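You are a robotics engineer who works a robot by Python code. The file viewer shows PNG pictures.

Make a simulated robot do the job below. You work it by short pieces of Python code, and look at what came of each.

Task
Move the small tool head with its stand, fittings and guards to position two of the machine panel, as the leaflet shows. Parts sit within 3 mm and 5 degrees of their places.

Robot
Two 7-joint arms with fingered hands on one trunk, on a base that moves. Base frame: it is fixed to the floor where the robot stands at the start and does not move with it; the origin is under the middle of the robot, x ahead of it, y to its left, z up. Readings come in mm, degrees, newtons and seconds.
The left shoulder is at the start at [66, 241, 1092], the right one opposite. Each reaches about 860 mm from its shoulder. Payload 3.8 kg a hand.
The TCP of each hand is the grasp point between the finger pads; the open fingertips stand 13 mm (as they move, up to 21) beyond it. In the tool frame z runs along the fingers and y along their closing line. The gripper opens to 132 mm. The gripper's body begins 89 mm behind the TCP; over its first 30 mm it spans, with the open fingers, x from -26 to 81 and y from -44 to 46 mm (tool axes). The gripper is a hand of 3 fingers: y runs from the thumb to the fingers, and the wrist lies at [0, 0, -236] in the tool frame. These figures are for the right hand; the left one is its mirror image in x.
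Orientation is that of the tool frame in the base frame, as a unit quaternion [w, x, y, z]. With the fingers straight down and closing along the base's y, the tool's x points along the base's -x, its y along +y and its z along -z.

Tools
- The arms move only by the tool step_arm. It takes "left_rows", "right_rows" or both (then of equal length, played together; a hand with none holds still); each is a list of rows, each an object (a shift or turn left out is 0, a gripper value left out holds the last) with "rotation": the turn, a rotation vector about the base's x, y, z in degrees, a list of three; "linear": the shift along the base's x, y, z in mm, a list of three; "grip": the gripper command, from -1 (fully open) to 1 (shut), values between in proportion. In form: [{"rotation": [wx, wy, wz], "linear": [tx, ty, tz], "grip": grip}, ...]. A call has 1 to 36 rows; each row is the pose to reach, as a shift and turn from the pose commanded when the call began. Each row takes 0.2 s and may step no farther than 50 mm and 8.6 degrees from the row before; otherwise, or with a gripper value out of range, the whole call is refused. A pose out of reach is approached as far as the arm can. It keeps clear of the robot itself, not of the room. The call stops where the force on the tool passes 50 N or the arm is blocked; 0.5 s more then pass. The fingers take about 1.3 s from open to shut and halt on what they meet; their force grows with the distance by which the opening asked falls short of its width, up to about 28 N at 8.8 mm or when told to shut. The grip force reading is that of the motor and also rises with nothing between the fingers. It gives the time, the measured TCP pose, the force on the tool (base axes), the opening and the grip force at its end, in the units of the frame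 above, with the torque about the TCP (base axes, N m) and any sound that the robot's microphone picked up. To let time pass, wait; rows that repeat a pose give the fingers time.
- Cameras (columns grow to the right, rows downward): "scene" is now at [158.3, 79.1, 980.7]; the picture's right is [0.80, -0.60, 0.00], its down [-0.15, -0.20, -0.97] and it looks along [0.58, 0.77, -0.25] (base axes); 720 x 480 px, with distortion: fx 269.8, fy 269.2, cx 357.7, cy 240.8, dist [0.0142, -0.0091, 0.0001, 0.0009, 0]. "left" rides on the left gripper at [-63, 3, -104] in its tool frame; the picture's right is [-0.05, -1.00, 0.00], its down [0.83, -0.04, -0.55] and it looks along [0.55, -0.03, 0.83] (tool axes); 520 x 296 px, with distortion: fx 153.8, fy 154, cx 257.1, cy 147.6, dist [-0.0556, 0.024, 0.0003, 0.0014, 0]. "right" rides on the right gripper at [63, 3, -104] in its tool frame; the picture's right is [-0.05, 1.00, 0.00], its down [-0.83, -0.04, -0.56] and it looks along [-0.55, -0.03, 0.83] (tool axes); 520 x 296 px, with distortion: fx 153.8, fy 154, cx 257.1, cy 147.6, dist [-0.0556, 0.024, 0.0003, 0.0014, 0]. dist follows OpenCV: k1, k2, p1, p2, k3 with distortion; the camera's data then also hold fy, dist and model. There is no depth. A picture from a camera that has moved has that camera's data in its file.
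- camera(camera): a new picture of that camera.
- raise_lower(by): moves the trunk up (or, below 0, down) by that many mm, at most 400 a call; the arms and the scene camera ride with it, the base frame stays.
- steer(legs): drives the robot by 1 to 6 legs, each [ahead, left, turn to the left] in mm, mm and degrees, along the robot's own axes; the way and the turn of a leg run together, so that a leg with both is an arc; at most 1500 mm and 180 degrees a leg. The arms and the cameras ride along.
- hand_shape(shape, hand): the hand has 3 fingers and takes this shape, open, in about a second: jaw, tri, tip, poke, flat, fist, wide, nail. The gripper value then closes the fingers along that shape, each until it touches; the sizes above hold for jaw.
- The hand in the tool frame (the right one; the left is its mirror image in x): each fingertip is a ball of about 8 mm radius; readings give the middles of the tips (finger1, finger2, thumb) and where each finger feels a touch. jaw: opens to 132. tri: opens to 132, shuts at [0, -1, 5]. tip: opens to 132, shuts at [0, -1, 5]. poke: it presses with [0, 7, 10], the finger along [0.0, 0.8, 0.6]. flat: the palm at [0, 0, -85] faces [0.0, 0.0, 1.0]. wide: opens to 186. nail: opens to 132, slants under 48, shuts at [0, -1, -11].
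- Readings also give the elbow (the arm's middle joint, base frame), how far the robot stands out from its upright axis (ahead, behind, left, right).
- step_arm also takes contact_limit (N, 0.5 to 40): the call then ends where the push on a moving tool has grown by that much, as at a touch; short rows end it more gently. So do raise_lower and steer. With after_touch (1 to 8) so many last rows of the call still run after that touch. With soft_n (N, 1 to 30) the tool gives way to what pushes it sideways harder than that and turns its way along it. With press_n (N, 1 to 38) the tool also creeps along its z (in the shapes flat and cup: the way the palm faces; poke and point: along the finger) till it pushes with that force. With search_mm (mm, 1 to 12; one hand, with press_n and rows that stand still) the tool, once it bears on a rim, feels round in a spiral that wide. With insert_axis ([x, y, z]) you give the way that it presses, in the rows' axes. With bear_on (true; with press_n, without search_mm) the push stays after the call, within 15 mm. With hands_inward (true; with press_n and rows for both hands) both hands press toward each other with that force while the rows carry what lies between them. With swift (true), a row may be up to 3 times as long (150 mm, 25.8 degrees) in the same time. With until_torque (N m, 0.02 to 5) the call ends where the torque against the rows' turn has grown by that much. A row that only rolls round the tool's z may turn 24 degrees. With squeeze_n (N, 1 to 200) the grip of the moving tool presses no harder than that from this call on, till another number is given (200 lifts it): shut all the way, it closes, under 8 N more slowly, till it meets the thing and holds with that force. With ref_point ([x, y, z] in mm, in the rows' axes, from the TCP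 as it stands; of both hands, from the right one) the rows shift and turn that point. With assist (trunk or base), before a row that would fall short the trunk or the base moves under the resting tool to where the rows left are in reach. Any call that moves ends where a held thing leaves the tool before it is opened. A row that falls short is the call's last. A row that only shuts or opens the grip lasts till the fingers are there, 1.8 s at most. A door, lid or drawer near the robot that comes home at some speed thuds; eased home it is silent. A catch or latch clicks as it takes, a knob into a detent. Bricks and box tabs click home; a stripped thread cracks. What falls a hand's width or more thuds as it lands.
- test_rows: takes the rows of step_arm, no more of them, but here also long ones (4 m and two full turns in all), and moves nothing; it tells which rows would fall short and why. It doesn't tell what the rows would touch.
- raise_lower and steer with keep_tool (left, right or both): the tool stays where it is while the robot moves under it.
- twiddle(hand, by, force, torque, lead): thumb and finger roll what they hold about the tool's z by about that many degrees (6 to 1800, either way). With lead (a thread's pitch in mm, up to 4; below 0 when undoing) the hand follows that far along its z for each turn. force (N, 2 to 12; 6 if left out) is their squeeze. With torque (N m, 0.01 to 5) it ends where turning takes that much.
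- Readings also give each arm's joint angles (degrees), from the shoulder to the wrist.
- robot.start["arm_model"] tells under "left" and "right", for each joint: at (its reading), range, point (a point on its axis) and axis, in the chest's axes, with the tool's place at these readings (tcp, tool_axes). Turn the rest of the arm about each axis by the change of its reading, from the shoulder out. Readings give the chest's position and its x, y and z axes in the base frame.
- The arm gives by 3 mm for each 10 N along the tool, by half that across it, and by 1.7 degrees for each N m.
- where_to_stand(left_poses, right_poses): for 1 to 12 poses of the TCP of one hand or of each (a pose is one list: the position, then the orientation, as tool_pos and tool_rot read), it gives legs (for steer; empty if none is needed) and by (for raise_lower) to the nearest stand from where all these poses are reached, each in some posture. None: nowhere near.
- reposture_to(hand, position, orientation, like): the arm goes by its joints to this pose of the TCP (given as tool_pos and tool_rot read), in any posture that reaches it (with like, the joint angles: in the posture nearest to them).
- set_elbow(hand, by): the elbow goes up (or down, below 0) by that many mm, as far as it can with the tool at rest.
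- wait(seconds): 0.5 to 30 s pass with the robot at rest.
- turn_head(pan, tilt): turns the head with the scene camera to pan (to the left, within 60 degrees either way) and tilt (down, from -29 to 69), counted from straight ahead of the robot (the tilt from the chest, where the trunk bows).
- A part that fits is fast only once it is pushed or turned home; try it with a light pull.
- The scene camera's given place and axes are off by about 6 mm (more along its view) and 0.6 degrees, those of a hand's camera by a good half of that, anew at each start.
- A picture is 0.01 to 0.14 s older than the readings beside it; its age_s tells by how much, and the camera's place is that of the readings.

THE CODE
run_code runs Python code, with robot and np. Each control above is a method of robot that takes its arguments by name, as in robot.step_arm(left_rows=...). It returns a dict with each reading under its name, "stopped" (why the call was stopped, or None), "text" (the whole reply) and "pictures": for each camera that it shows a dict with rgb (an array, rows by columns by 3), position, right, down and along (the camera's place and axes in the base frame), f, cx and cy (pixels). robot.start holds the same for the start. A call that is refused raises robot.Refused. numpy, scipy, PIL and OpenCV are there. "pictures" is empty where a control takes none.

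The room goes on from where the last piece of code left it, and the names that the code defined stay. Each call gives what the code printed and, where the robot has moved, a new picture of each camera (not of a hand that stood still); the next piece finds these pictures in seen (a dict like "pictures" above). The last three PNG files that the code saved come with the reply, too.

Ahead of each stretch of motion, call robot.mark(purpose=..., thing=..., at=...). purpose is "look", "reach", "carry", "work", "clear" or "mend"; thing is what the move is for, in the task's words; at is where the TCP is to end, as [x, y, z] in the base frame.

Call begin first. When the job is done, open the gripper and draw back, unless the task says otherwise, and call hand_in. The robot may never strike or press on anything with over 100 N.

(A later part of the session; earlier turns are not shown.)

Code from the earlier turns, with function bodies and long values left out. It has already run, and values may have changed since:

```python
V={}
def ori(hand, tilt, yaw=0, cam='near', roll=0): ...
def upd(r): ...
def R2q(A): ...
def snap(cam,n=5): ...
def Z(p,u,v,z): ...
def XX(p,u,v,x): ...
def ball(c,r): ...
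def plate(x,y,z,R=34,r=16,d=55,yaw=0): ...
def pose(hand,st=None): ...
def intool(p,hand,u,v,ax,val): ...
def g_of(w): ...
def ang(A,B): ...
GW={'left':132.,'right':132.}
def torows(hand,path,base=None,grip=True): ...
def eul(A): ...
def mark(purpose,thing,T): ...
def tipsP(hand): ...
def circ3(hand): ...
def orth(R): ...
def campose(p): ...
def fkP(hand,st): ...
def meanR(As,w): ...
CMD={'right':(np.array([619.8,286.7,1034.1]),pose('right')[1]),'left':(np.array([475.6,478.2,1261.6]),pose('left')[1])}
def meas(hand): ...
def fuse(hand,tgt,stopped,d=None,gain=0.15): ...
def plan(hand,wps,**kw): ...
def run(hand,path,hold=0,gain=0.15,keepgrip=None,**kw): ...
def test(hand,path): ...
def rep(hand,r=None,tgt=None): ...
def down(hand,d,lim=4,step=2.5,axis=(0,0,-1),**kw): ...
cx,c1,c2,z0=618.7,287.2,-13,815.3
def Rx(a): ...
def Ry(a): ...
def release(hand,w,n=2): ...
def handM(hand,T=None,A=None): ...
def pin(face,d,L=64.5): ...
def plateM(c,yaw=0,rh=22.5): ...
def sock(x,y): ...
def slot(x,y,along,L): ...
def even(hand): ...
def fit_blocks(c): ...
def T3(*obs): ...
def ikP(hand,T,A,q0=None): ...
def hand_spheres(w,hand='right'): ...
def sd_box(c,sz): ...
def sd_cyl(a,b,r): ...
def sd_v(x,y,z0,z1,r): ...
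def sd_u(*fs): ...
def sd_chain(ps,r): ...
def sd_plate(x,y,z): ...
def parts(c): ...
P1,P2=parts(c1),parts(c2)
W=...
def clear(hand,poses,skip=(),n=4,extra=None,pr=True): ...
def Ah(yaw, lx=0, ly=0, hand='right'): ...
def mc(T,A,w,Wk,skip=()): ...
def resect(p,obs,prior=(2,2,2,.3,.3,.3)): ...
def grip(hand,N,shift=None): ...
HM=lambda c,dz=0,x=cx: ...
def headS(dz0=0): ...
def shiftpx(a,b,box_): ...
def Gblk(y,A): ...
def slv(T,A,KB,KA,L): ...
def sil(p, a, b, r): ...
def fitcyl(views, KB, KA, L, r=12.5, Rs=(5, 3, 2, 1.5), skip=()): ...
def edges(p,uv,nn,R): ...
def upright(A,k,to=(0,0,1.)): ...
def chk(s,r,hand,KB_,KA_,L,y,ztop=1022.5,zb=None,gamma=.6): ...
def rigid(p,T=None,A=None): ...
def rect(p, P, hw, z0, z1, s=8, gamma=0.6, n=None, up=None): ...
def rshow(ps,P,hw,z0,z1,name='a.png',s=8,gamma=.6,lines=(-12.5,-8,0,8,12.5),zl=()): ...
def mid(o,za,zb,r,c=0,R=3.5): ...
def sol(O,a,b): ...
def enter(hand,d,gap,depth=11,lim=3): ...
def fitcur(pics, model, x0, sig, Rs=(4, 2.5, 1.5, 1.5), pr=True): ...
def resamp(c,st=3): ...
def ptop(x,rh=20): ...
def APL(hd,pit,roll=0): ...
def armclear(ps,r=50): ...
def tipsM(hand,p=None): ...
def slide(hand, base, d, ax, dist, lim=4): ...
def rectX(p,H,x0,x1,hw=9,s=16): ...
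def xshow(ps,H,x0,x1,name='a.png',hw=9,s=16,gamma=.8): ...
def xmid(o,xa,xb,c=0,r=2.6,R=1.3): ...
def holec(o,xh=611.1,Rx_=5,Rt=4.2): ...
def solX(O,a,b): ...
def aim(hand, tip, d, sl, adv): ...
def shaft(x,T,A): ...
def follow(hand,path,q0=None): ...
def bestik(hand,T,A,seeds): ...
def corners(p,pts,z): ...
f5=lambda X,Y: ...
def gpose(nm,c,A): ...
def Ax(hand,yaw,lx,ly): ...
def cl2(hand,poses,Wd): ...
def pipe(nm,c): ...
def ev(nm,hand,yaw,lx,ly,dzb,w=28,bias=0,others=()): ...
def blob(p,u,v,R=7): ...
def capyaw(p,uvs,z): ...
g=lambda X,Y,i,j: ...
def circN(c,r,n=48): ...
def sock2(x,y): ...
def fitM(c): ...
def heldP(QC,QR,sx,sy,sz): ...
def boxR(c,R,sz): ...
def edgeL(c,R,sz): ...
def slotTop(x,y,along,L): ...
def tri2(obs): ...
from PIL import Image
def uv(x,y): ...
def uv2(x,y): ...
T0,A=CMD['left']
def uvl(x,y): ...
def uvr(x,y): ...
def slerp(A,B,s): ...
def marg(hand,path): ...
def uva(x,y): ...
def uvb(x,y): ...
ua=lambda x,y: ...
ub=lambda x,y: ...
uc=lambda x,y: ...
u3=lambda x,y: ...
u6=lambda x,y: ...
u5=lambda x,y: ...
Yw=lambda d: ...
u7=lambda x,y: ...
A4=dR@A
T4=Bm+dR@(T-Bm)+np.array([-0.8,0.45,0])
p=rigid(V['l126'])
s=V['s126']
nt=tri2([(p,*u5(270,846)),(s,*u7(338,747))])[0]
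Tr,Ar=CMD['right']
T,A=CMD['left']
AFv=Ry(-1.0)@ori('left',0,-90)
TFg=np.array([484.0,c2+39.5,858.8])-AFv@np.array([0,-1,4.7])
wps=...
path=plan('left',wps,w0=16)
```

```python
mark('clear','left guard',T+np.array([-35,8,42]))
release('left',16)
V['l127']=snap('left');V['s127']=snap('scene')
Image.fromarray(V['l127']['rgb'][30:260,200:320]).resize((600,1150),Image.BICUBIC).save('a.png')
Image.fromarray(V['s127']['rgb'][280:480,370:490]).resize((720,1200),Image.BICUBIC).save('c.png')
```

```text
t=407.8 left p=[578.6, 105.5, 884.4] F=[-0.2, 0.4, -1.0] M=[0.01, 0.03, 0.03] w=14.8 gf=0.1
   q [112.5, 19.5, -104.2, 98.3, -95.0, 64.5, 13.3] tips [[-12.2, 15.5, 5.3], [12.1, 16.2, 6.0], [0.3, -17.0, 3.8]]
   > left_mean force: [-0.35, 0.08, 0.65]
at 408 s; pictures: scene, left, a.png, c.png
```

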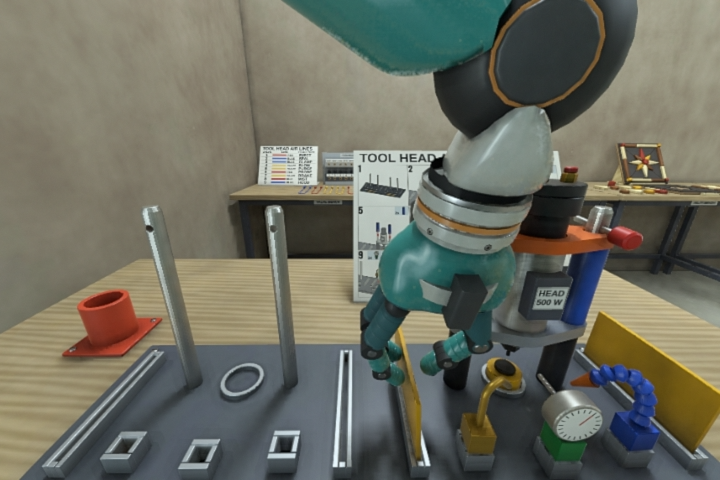

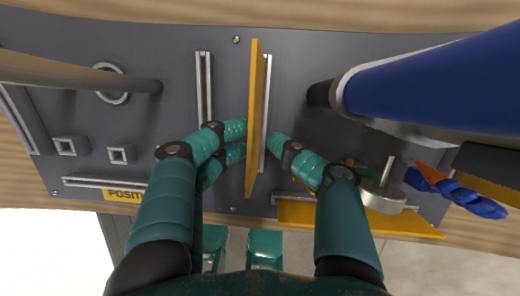

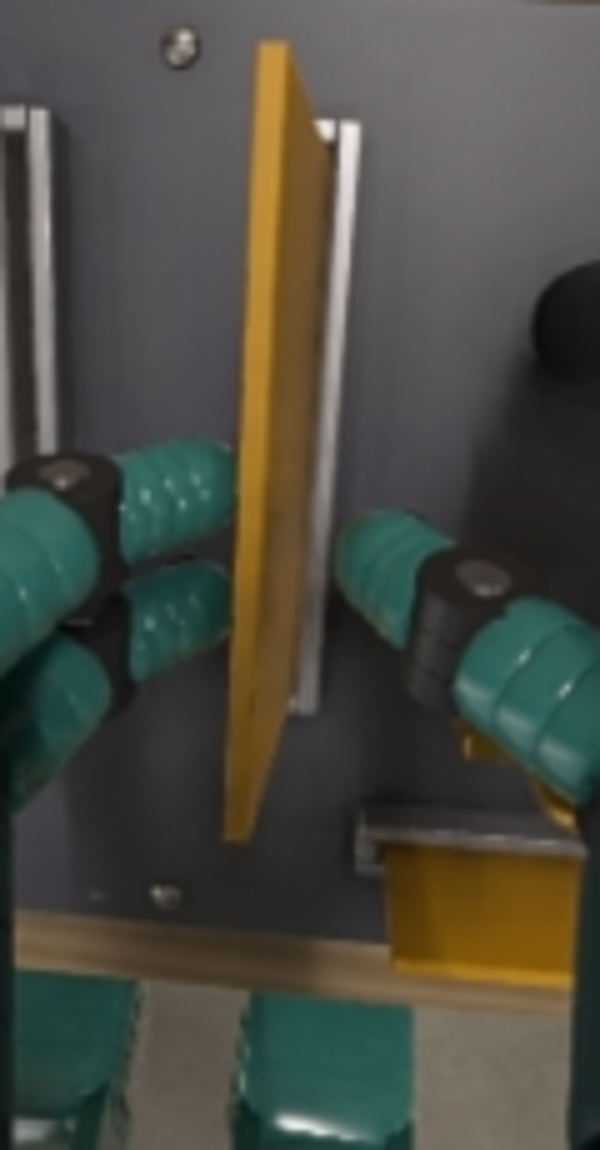

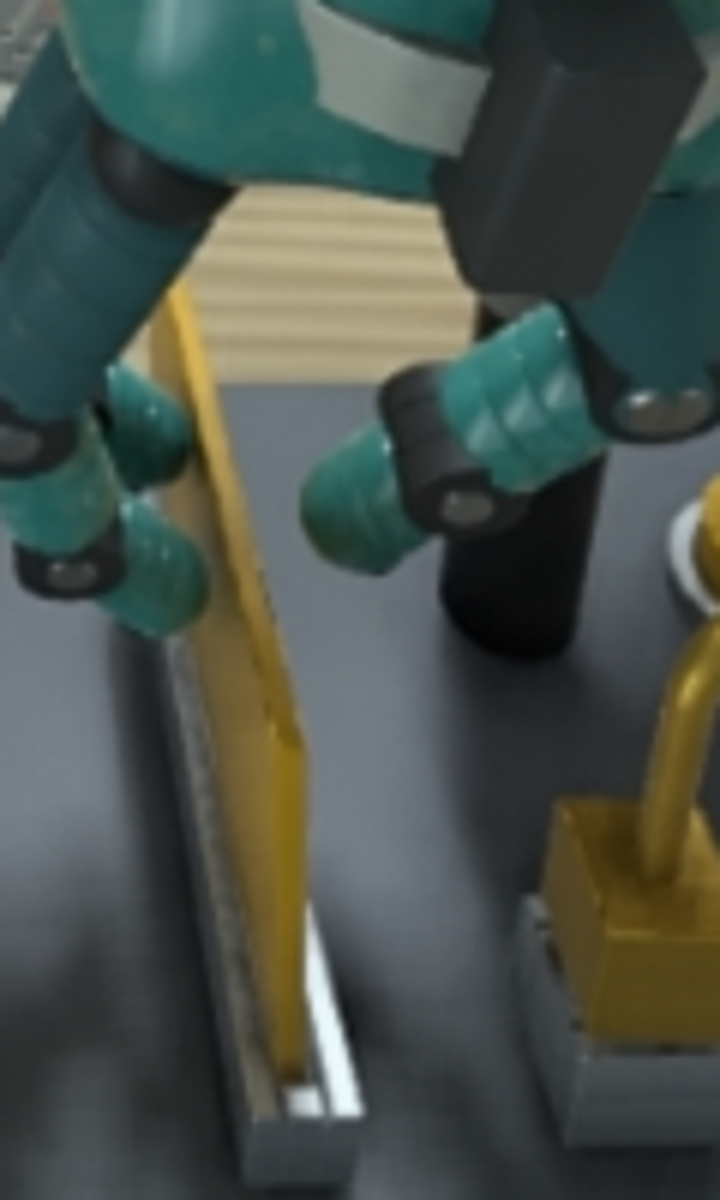

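```python
T,A=CMD['left']
mark('mend','left guard',T)
r=upd(robot.step_arm(left_rows=[{'grip':g_of(w_)} for w_ in (12.5,9.2,6,6,6)]));GW['left']=6.;rep('left',r)
V['l128']=snap('left');V['s128']=snap('scene')
Image.fromarray(V['l128']['rgb'][30:260,200:320]).resize((600,1150),Image.BICUBIC).save('a.png')
Image.fromarray(V['s128']['rgb'][280:480,370:490]).resize((720,1200),Image.BICUBIC).save('c.png')
```

```text
t=409.7 left p=[578.4, 105.4, 884.6] F=[0.0, 0.0, 1.1] M=[0.01, 0.02, -0.01] w=6.7 gf=4.5
   q [112.5, 19.5, -104.2, 98.3, -94.9, 64.5, 13.3] tips [[-12.1, 9.5, 4.3], [11.9, 8.0, 4.7], [-0.3, -9.3, 2.0]]
   > left_mean force: [-0.13, -0.11, -0.17]
   > left_touch: [[-12.0, 2.1, 4.7], [11.0, 2.1, 3.7], [0.5, -2.0, 3.2]]
at 410 s; pictures: scene, left, a.png, c.png
```

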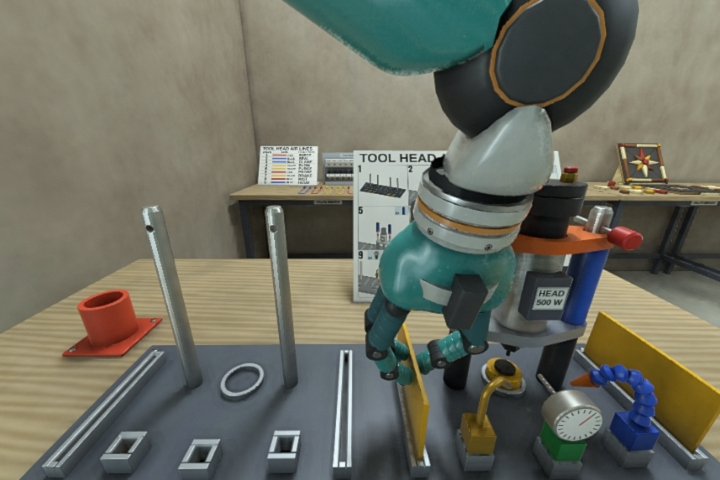

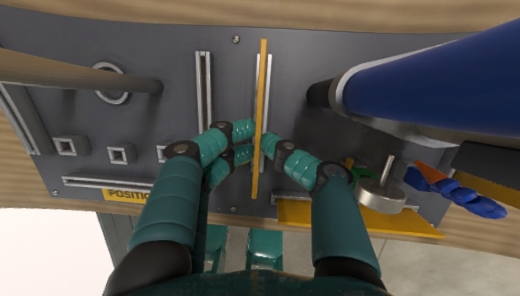

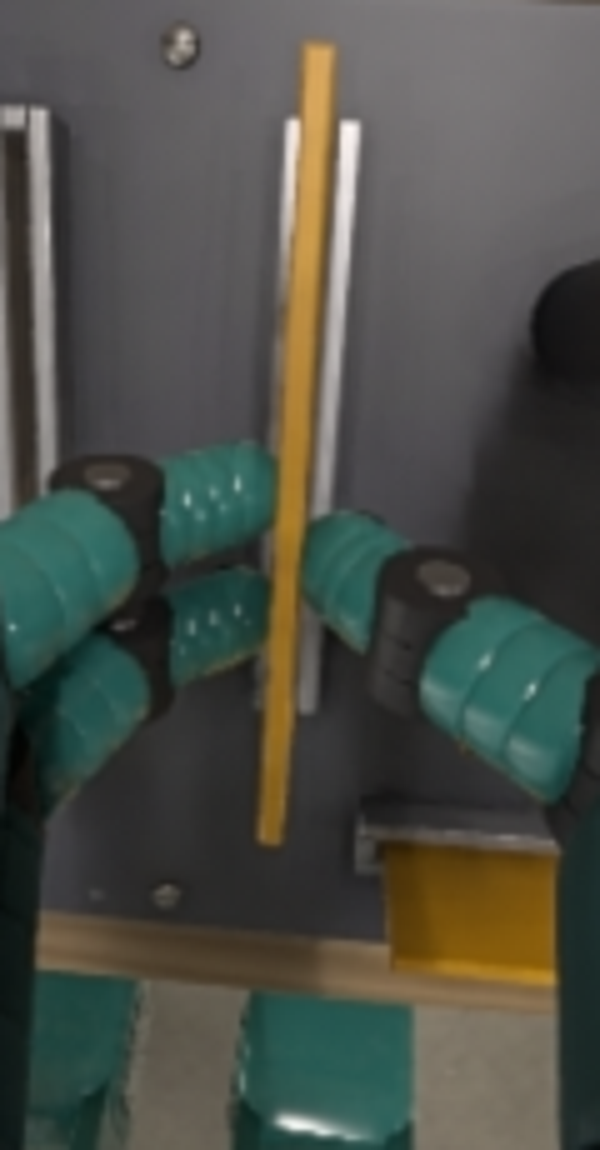

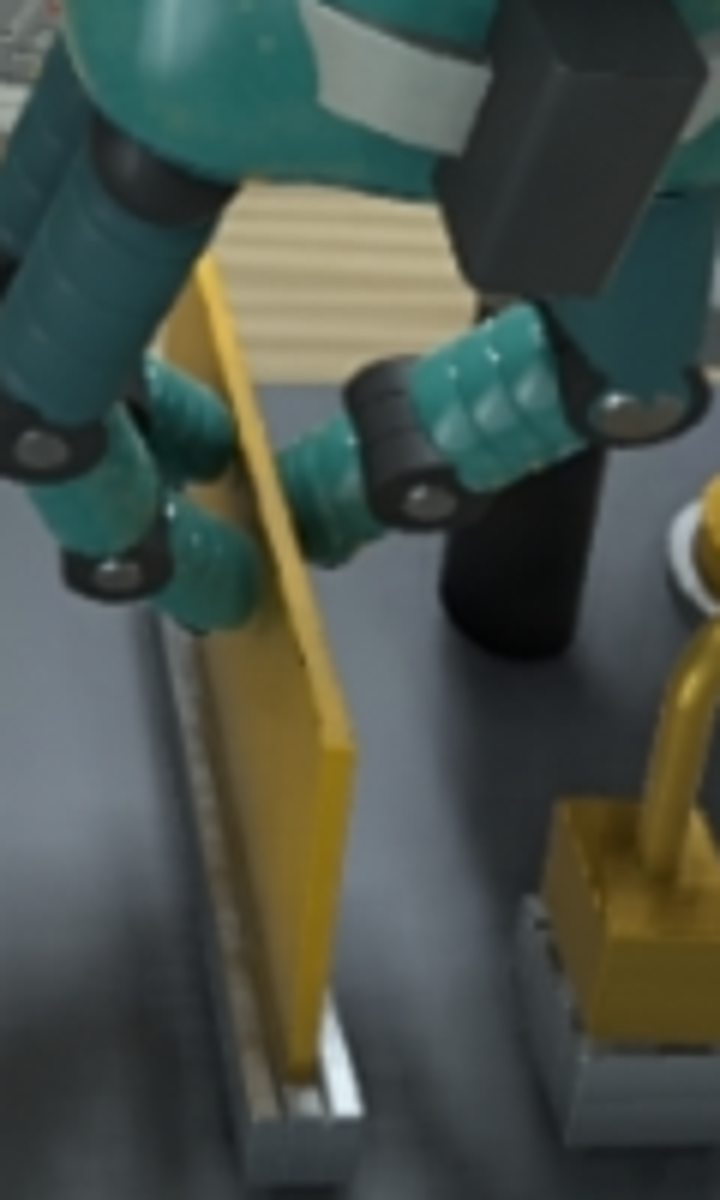

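```python
mark('clear','left guard',T+np.array([0,0,24]))
r=upd(robot.step_arm(left_rows=[{'grip':g_of(w_)} for w_ in (9.2,9.2,9.2,9.2,12.5,16)]));GW['left']=16.;rep('left',r)
V['l129']=snap('left');V['s129']=snap('scene')
Image.fromarray(V['l129']['rgb'][30:260,200:320]).resize((600,1150),Image.BICUBIC).save('a.png')
Image.fromarray(V['s129']['rgb'][280:480,370:490]).resize((720,1200),Image.BICUBIC).save('c.png')
```

```text
t=411.5 left p=[578.5, 105.4, 884.4] F=[-0.3, 0.0, 0.6] M=[-0.01, 0.04, 0.0] w=15.7 gf=0.1
   q [112.5, 19.5, -104.2, 98.3, -95.0, 64.5, 13.3] tips [[-11.9, 14.8, 5.0], [11.4, 15.6, 5.0], [0.1, -16.0, 4.1]]
   > left_mean force: [-0.22, 0.03, 0.51]
at 412 s; pictures: scene, left, a.png, c.png
```

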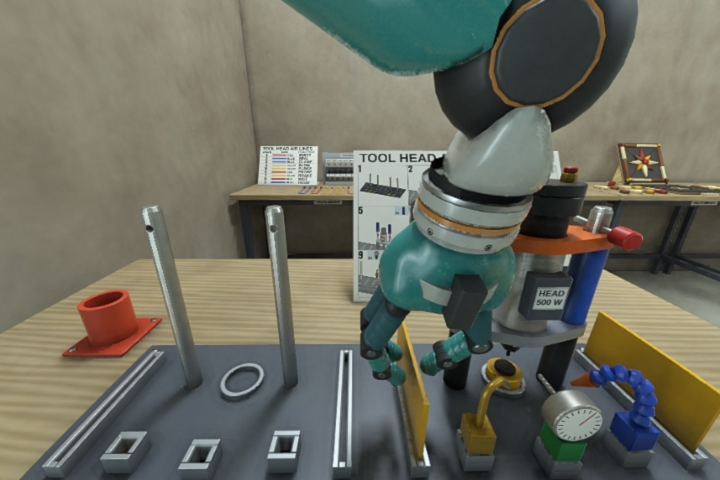

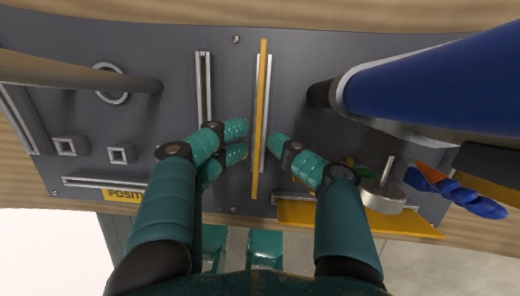

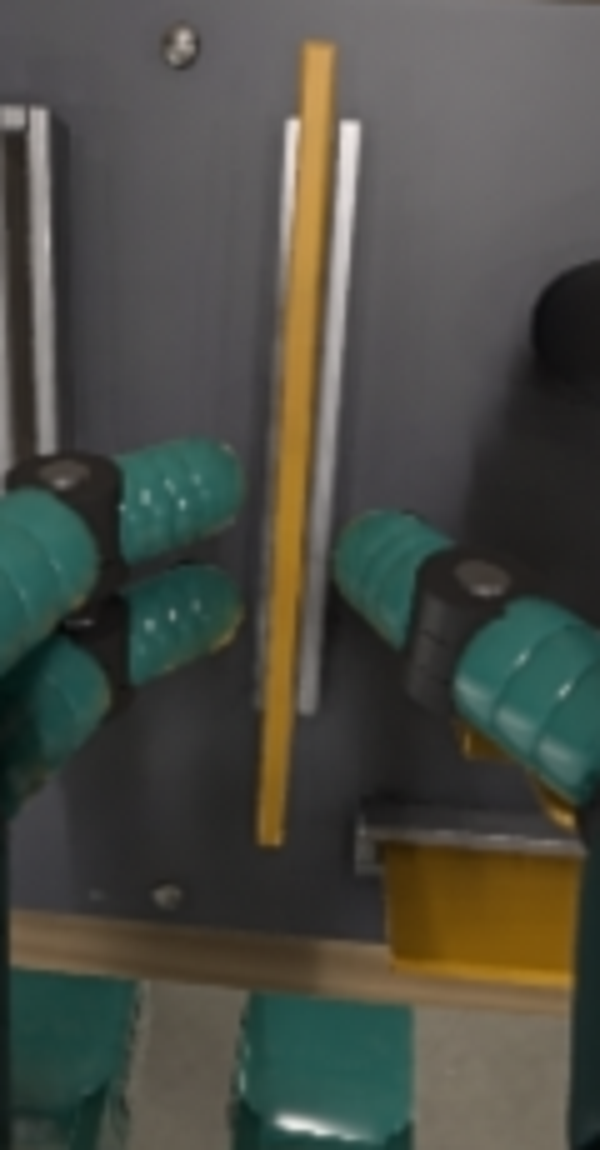

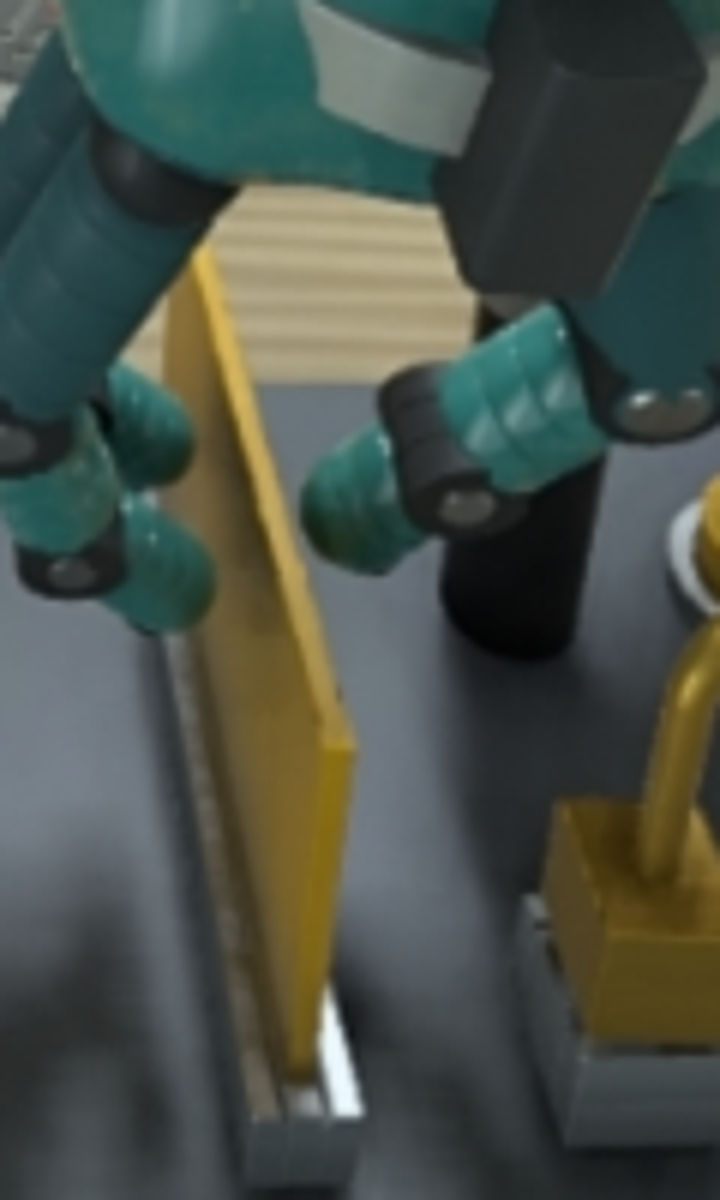

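```python
T,A=CMD['left']
wps=[(T+[-2,0.3,28],A,16,7),(T+[-35,8,45],slerp(A,AFv,.12),18,25),(np.array([490,75,928.]),slerp(A,AFv,.75),22,25),(TFg+[-2,4,45],AFv,22,15),(TFg+[-2,0,19],AFv,22,0)]
path=plan('left',wps,w0=16)
clear('left',path,n=5)
mark('mend','front guard',TFg)
r=run('left',path)
V['l130']=snap('left');V['s130']=snap('scene');V['r130']=snap('right')
Image.fromarray(V['l130']['rgb'][50:280,200:320]).resize((600,1150),Image.BICUBIC).save('a.png')
Image.fromarray(V['s130']['rgb'][280:480,370:490]).resize((720,1200),Image.BICUBIC).save('c.png')
```

```text
clear: guardL 5.9 (thumb0), pinL 10.1 (body), guardF 10.5 (thumb0), gauge 18.2 (thumb0), brass 20.4 (thumb1)
t=415.7 left p=[480.9, 26.2, 882.9] F=[-0.5, 0.2, -0.7] M=[0.04, 0.01, -0.01] w=22.2 gf=0.1
   q [112.6, 10.4, -98.7, 91.9, -77.2, 62.2, 99.4] tips [[-11.3, 19.1, 4.5], [12.2, 18.7, 5.6], [0.0, -19.7, 4.5]]
   meas [480.761  26.271 882.532] dev [-0.322 -0.229  0.015] rot [-0.235  0.174 -0.087] cmd [481.034  26.466 882.519]
at 416 s; pictures: scene, left, a.png, c.png
```

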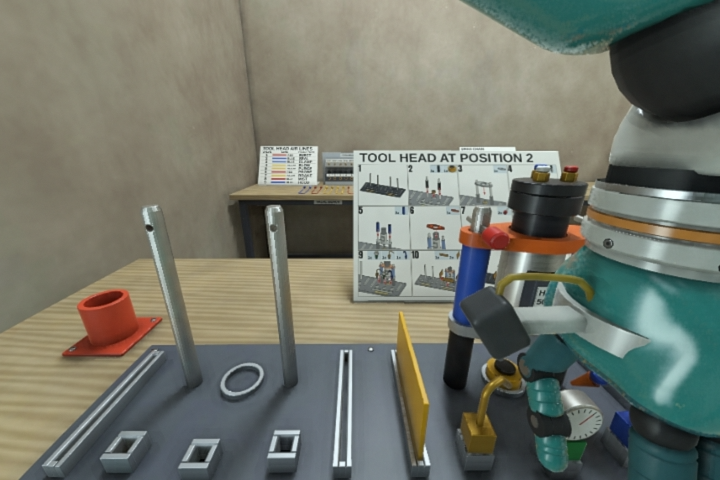

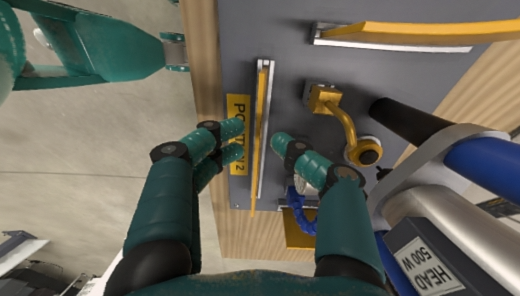

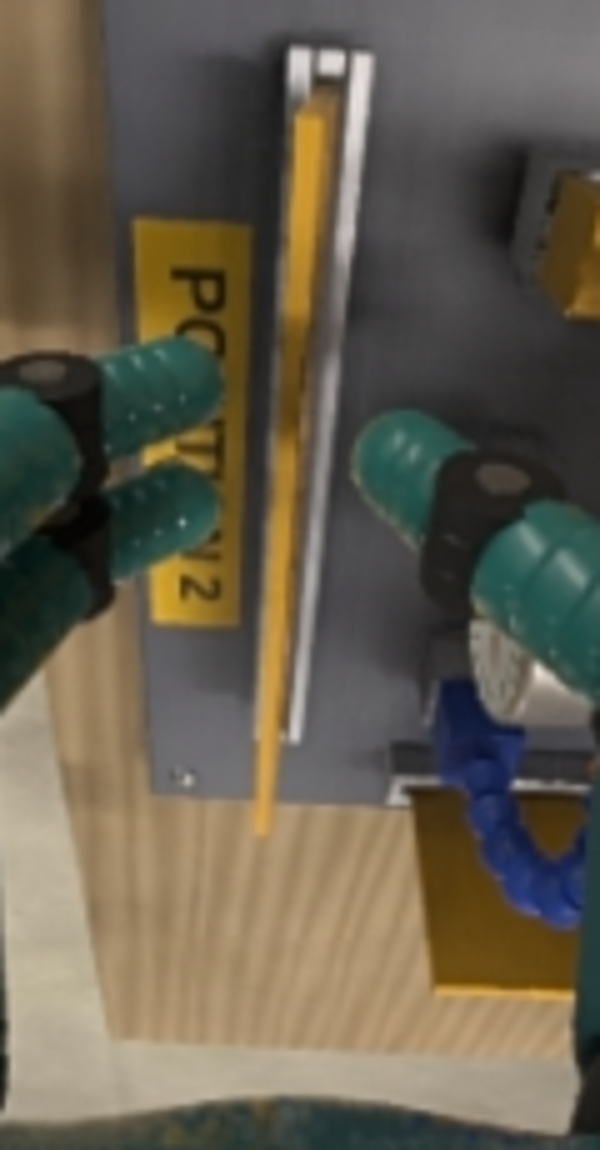

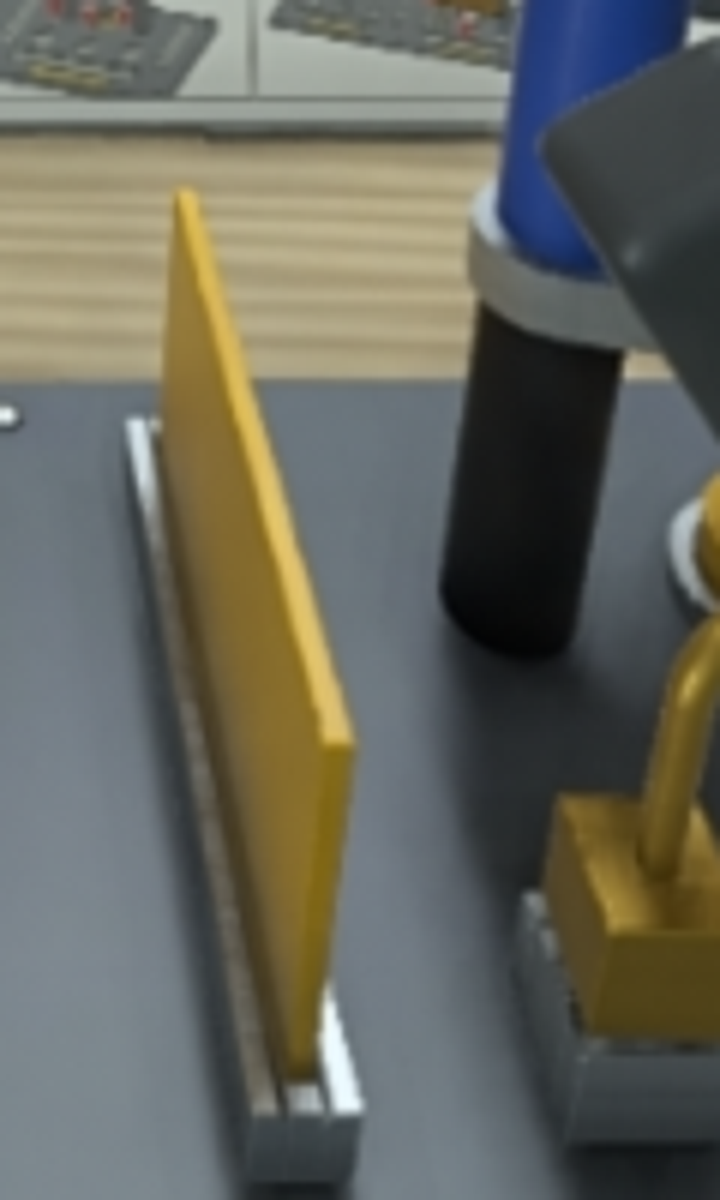

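```python
p=rigid(V['l130'])
print('slot near',Z(p,*uvl(287,45),829),Z(p,*uvl(375,53),829),'far',Z(p,*uvl(255,741),829),Z(p,*uvl(299,744),829))
print('guard top near',Z(p,*uvl(311,112),865),'far',Z(p,*uvl(261,836),865),'rim near',Z(p,*uvl(324,92),829))
T,A=CMD['left']
# closed-finger centre as seen while the guard was held (l121): top edge at (293,460)
p1=rigid(V['l121'],T,A);print('closed centre now',Z(p1,*uvl(293,460),T[2]+2.5))
print(T)
```

```text
slot near [476.323  82.498 829.   ] [492.494  82.119 829.   ] far [ 476.767 -111.296  829.   ] [ 490.908 -111.718  829.   ]
guard top near [480.785  75.866 865.   ] far [ 480.012 -106.613  865.   ] rim near [483.698  75.078 829.   ]
closed centre now [481.162  28.078 885.019]
[481.034  26.466 882.519]
at 416 s; pictures: none, as the robot has not moved
```

```python
T,A=CMD['left']
Tg=np.array([T[0]+3.3,T[1],863.5])
mark('mend','front guard',Tg)
path=[(T+(Tg-T)*np.array([sx,1,sz]),A,w_) for sx,sz,w_ in ((.3,.3,22),(.6,.65,22),(.85,.9,19),(1,1,16),(1,1,12.7),(1,1,9.5),(1,1,6.3),(1,1,6.3),(1,1,6.3))]
clear('left',path,n=3,skip=('guardF',))
r=run('left',path)
V['l131']=snap('left');V['r131']=snap('right')
Image.fromarray(V['l131']['rgb'][50:280,200:320]).resize((600,1150),Image.BICUBIC).save('a.png')
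Image.fromarray(V['r131']['rgb'][10:120,310:520]).resize((1470,770),Image.BICUBIC).save('b.png')
```

```text
clear: brass 8.3 (thumb1), gauge 11.8 (thumb1), slots2 20.7 (nail)
t=418.2 left p=[484.5, 26.4, 864.3] F=[0.1, -0.2, 0.2] M=[0.0, 0.0, -0.01] w=6.6 gf=0.0
   q [110.9, 9.2, -100.2, 90.5, -78.5, 61.0, 99.1] tips [[-12.4, 11.2, 4.3], [12.4, 11.2, 5.6], [0.2, -13.1, 3.4]]
   > left_mean force: [0.02, 0.1, -0.09]
   meas [483.537  27.094 863.691] dev [-0.797  0.629  0.191] rot [-0.101  0.133 -0.091] cmd [484.214  26.56  863.529]
at 418 s; pictures: scene, left, a.png, b.png
```

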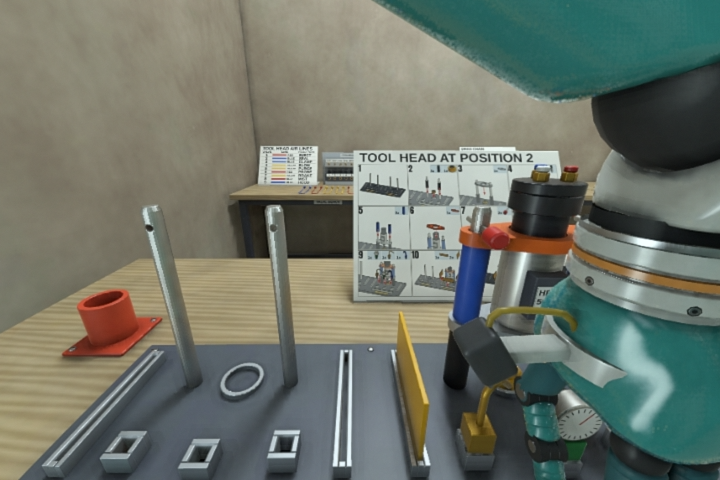

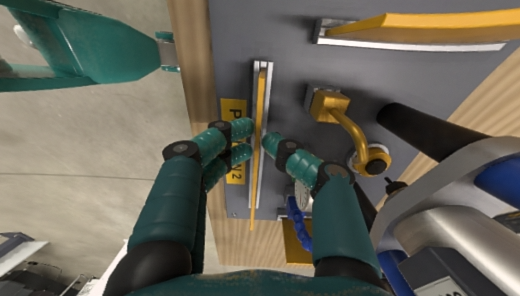

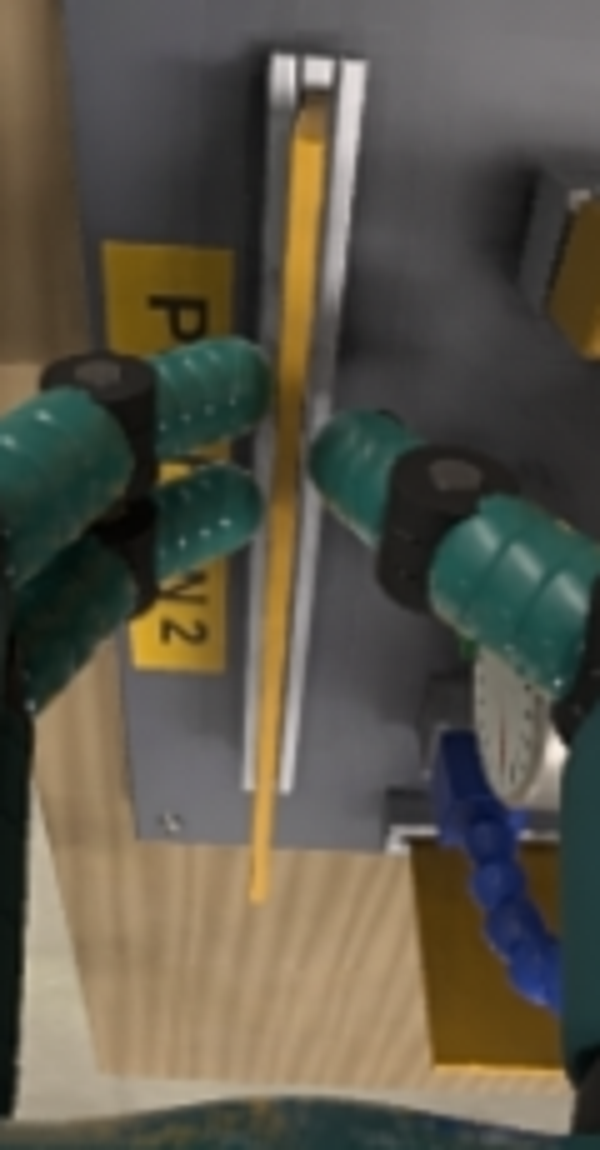

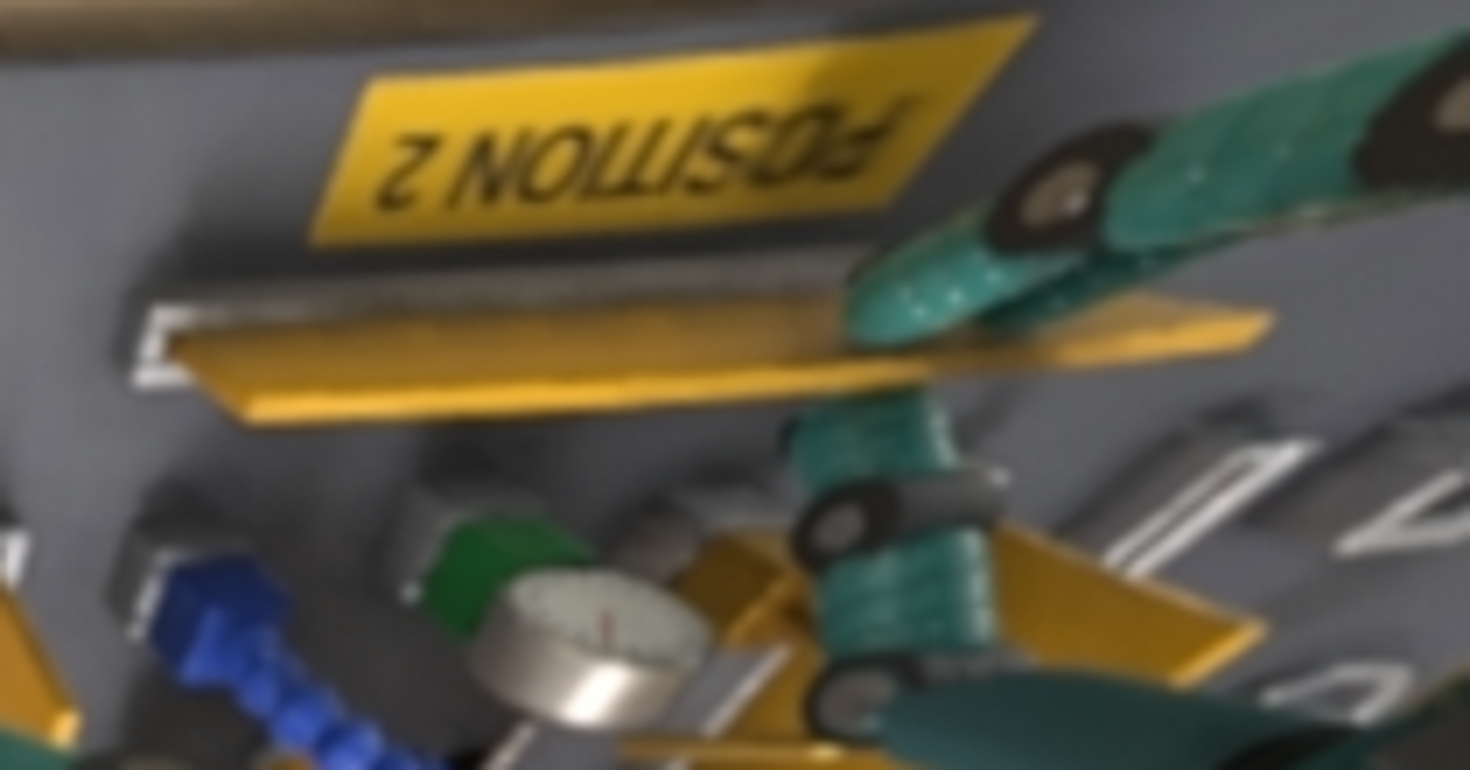

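```python
p=rigid(V['l131'])
print('slot near',Z(p,*uvl(271,53),829),Z(p,*uvl(367,58),829),'far',Z(p,*uvl(243,791),829),Z(p,*uvl(293,793),829))
print('guard top near',Z(p,*uvl(309,140),865),'far',Z(p,*uvl(258,903),865),'rim near',Z(p,*uvl(316,100),829))
Image.fromarray(V['l131']['rgb'][56:86,248:280]).resize((960,900),Image.BICUBIC).save('a.png')
Image.fromarray(V['l131']['rgb'][115:165,240:275]).resize((840,1200),Image.BICUBIC).save('b.png')
Image.fromarray(V['l118']['rgb'][56:86,248:280]).resize((960,900),Image.BICUBIC).save('c.png')
```

```text
slot near [477.218  82.303 829.   ] [492.777  82.457 829.   ] far [ 477.189 -110.683  829.   ] [ 492.193 -110.48   829.   ]
guard top near [483.576  74.996 865.   ] far [ 483.159 -106.636  865.   ] rim near [485.006  75.765 829.   ]
at 418 s; pictures: a.png, b.png, c.png
```

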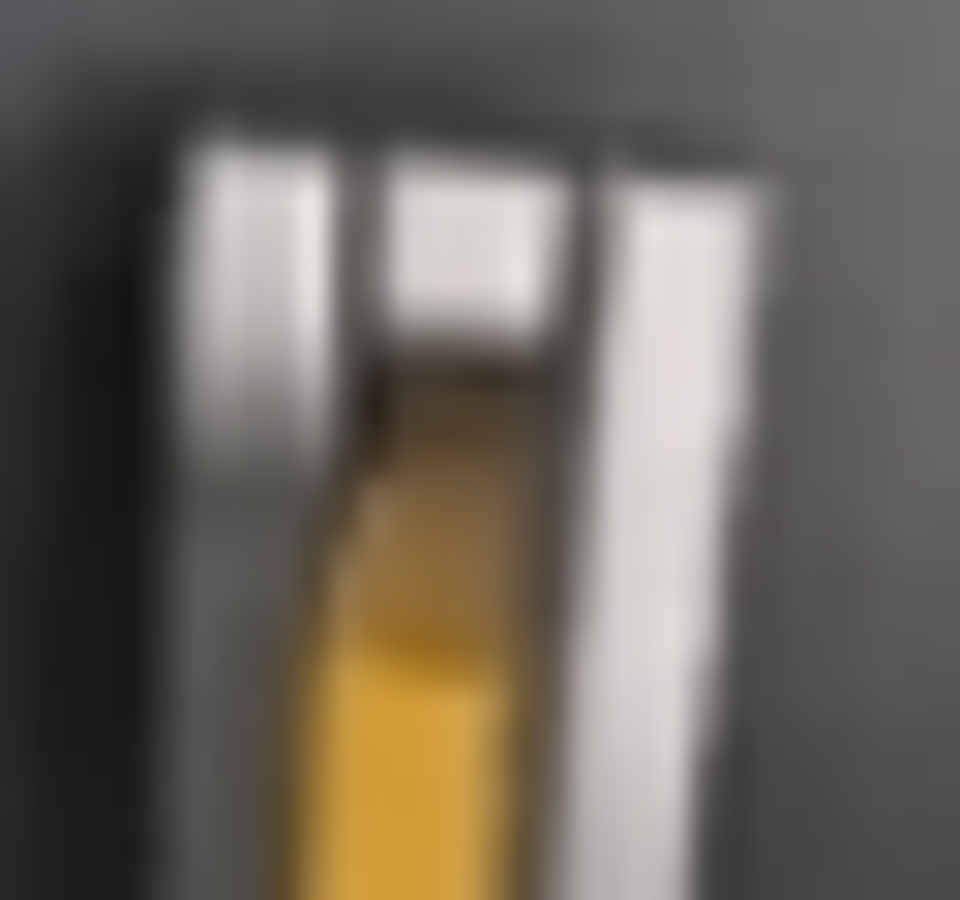

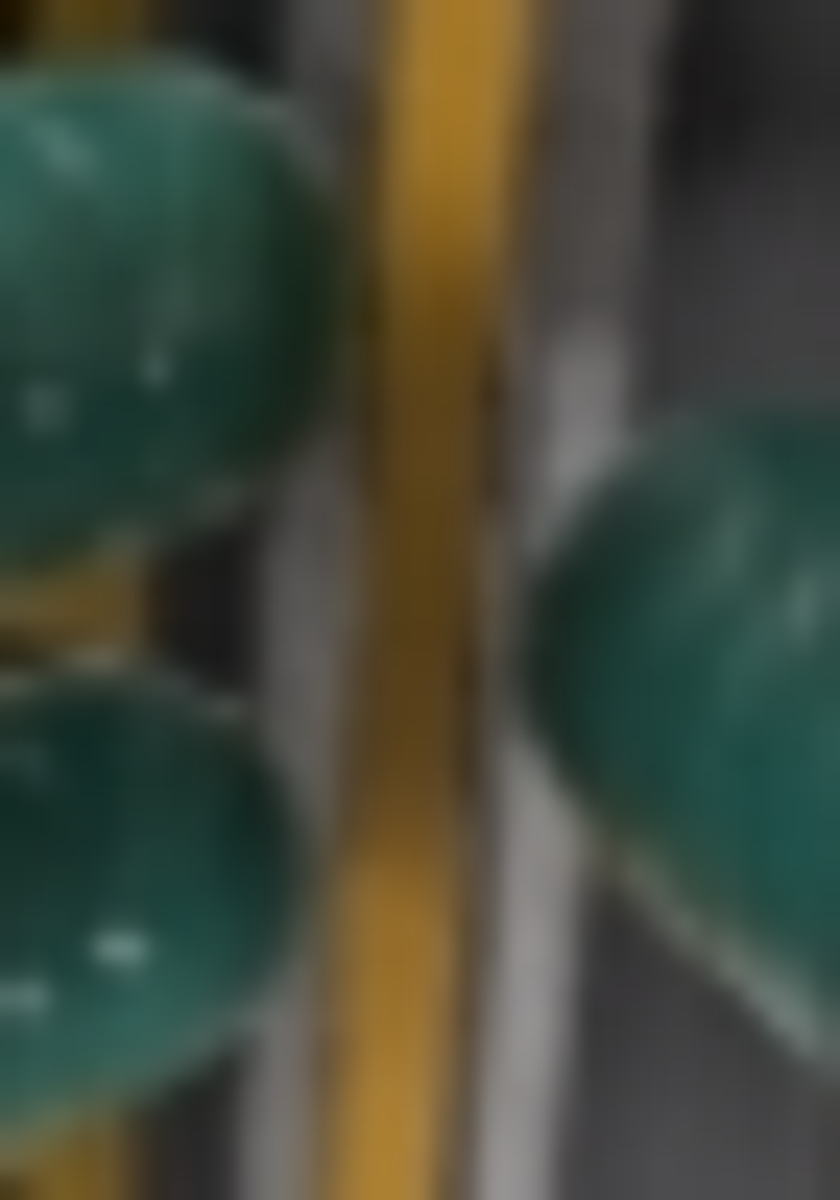

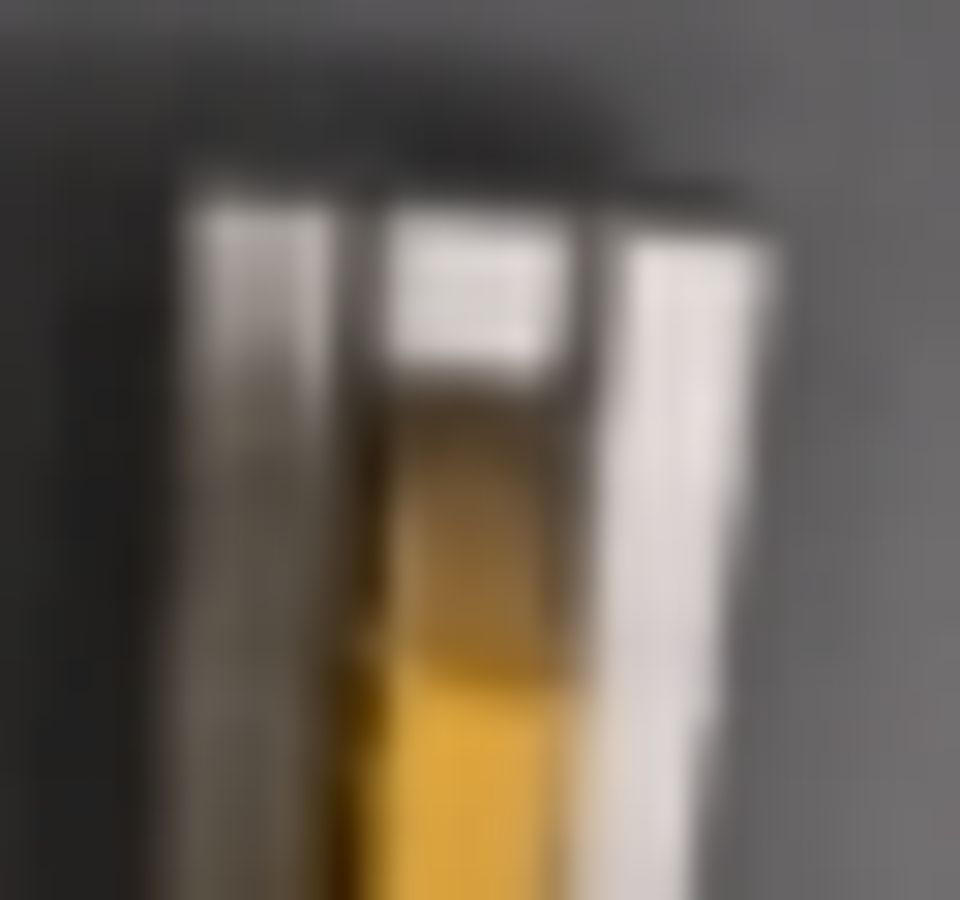

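```python
def prof(k,rows):
    im=V[k]['rgb'].astype(float);out=[]
    for v in rows:
        y=np.clip(im[v,240:280,0]-im[v,240:280,2]-50,0,None);out.append(240+(y*np.arange(40)).sum()/y.sum())
    return out
for k,TA in (('l117',(T0,ori('left',0,-90))),('l131',CMD['left'])):
    p=rigid(V[k],*TA)
    rows=[84,95,105,170,185,200,222]
    print(k,[np.round(Z(p,u,v,865)[:2],1).tolist() for u,v in zip(prof(k,rows),rows)])
    im=V[k]['rgb'].astype(float).mean(2)
    v=63 if k=='l131' else 65
    row=im[v,248:280];print(np.round(row).astype(int).tolist())
    y=np.clip(row-110,0,None);u=248+(y*np.arange(32)).sum()/y.sum();print('slot',Z(p,u,v,829))
Image.fromarray(V['l117']['rgb'][50:280,200:320]).resize((600,1150),Image.BICUBIC).save('a.png')
```

```text
l117 [[484.8, 372.3], [484.7, 365.2], [481.3, 358.2], [480.0, 298.7], [482.9, 279.5], [483.8, 256.7], [483.7, 214.7]]
[46, 44, 40, 40, 38, 44, 104, 154, 154, 156, 173, 102, 106, 183, 206, 209, 211, 214, 179, 100, 143, 218, 219, 219, 208, 148, 98, 95, 97, 99, 101, 102]
slot [486.867 380.351 829.   ]
l131 [[483.6, 71.1], [483.5, 64.1], [481.1, 57.1], [478.8, -2.9], [483.1, -22.1], [483.1, -45.1], [486.5, -87.1]]
[50, 46, 40, 35, 30, 59, 142, 203, 200, 204, 225, 109, 113, 199, 212, 212, 216, 218, 166, 92, 150, 218, 221, 220, 197, 130, 97, 98, 100, 102, 104, 104]
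slot [485.291  80.712 829.   ]
at 418 s; pictures: a.png
```

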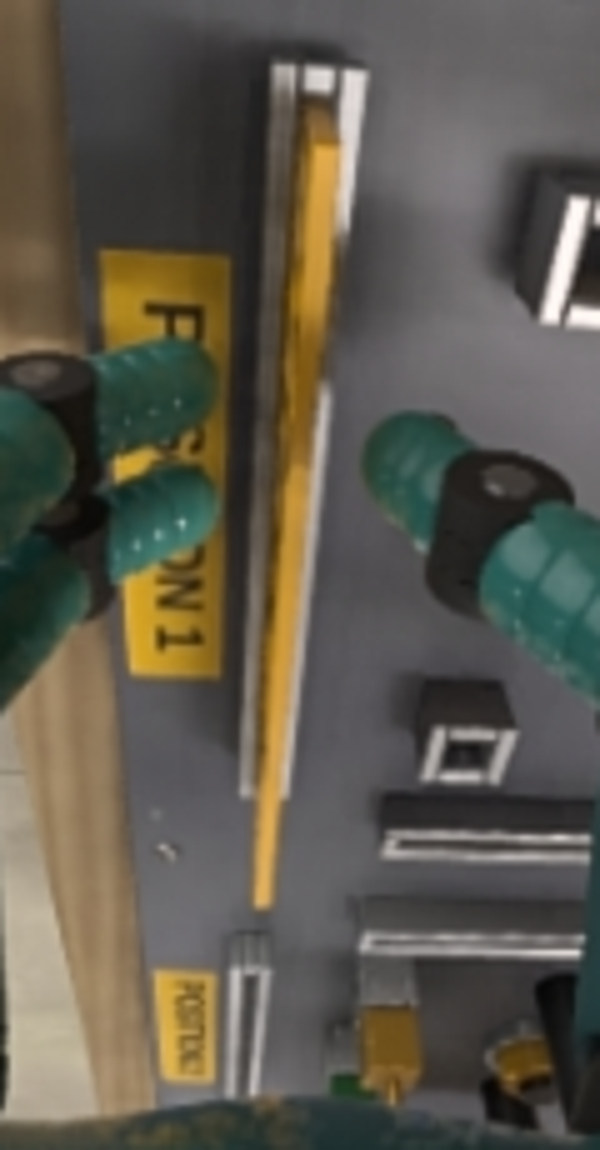

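```python
T,A=CMD['left']
mark('clear','front guard',T+np.array([0,0,25]))
r=upd(robot.step_arm(left_rows=[{'grip':g_of(w_)} for w_ in (9.5,9.5,12.7,16)]));GW['left']=16.;rep('left',r)
V['l132']=snap('left')
Image.fromarray(V['l132']['rgb'][50:280,200:320]).resize((600,1150),Image.BICUBIC).save('a.png')
p=rigid(V['l132']);rows=[84,95,200]
print([np.round(Z(p,u,v,865)[:2],1).tolist() for u,v in zip(prof('l132',rows),rows)])
wps=[(T+[-0.5,0,26],A,16,8),(T+[-10,30,62],A,22,30),(np.array([480,215,965.]),A,45,60),(np.array([490,330,985.]),A,60,0)]
pathW=plan('left',wps,w0=16);clear('left',pathW,n=6);f=marg('left',pathW)
print([ (round(float(x[2]))) for x in f])
```

```text
t=419.4 left p=[484.5, 26.4, 864.3] F=[0.0, -0.2, 0.8] M=[-0.01, -0.05, 0.0] w=14.8 gf=0.0
   q [110.9, 9.2, -100.2, 90.6, -78.5, 61.0, 99.1] tips [[-11.5, 15.9, 6.2], [12.1, 15.5, 6.3], [-0.5, -17.2, 4.8]]
   > left_mean force: [-0.08, 0.13, 0.23]
[[481.6, 71.0], [481.5, 63.9], [481.5, -45.2]]
  clear: guardF 5.9 (thumb0), brass 13.1 (thumb1), gauge 14.4 (thumb1), slots2 30.4 (nail), sock2 36.8 (nail), head 39.7 (thumb1)
margins [33, 34, 37, 42, 35, 29, 24, 19, 16, 13, 12, 11, 11]
q end [ 124.   69. -112.  133.  -74.   62.   78.]
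[33, 34, 37, 42, 35, 29, 24, 19, 16, 13, 12, 11, 11]
at 419 s; pictures: scene, left, a.png
```

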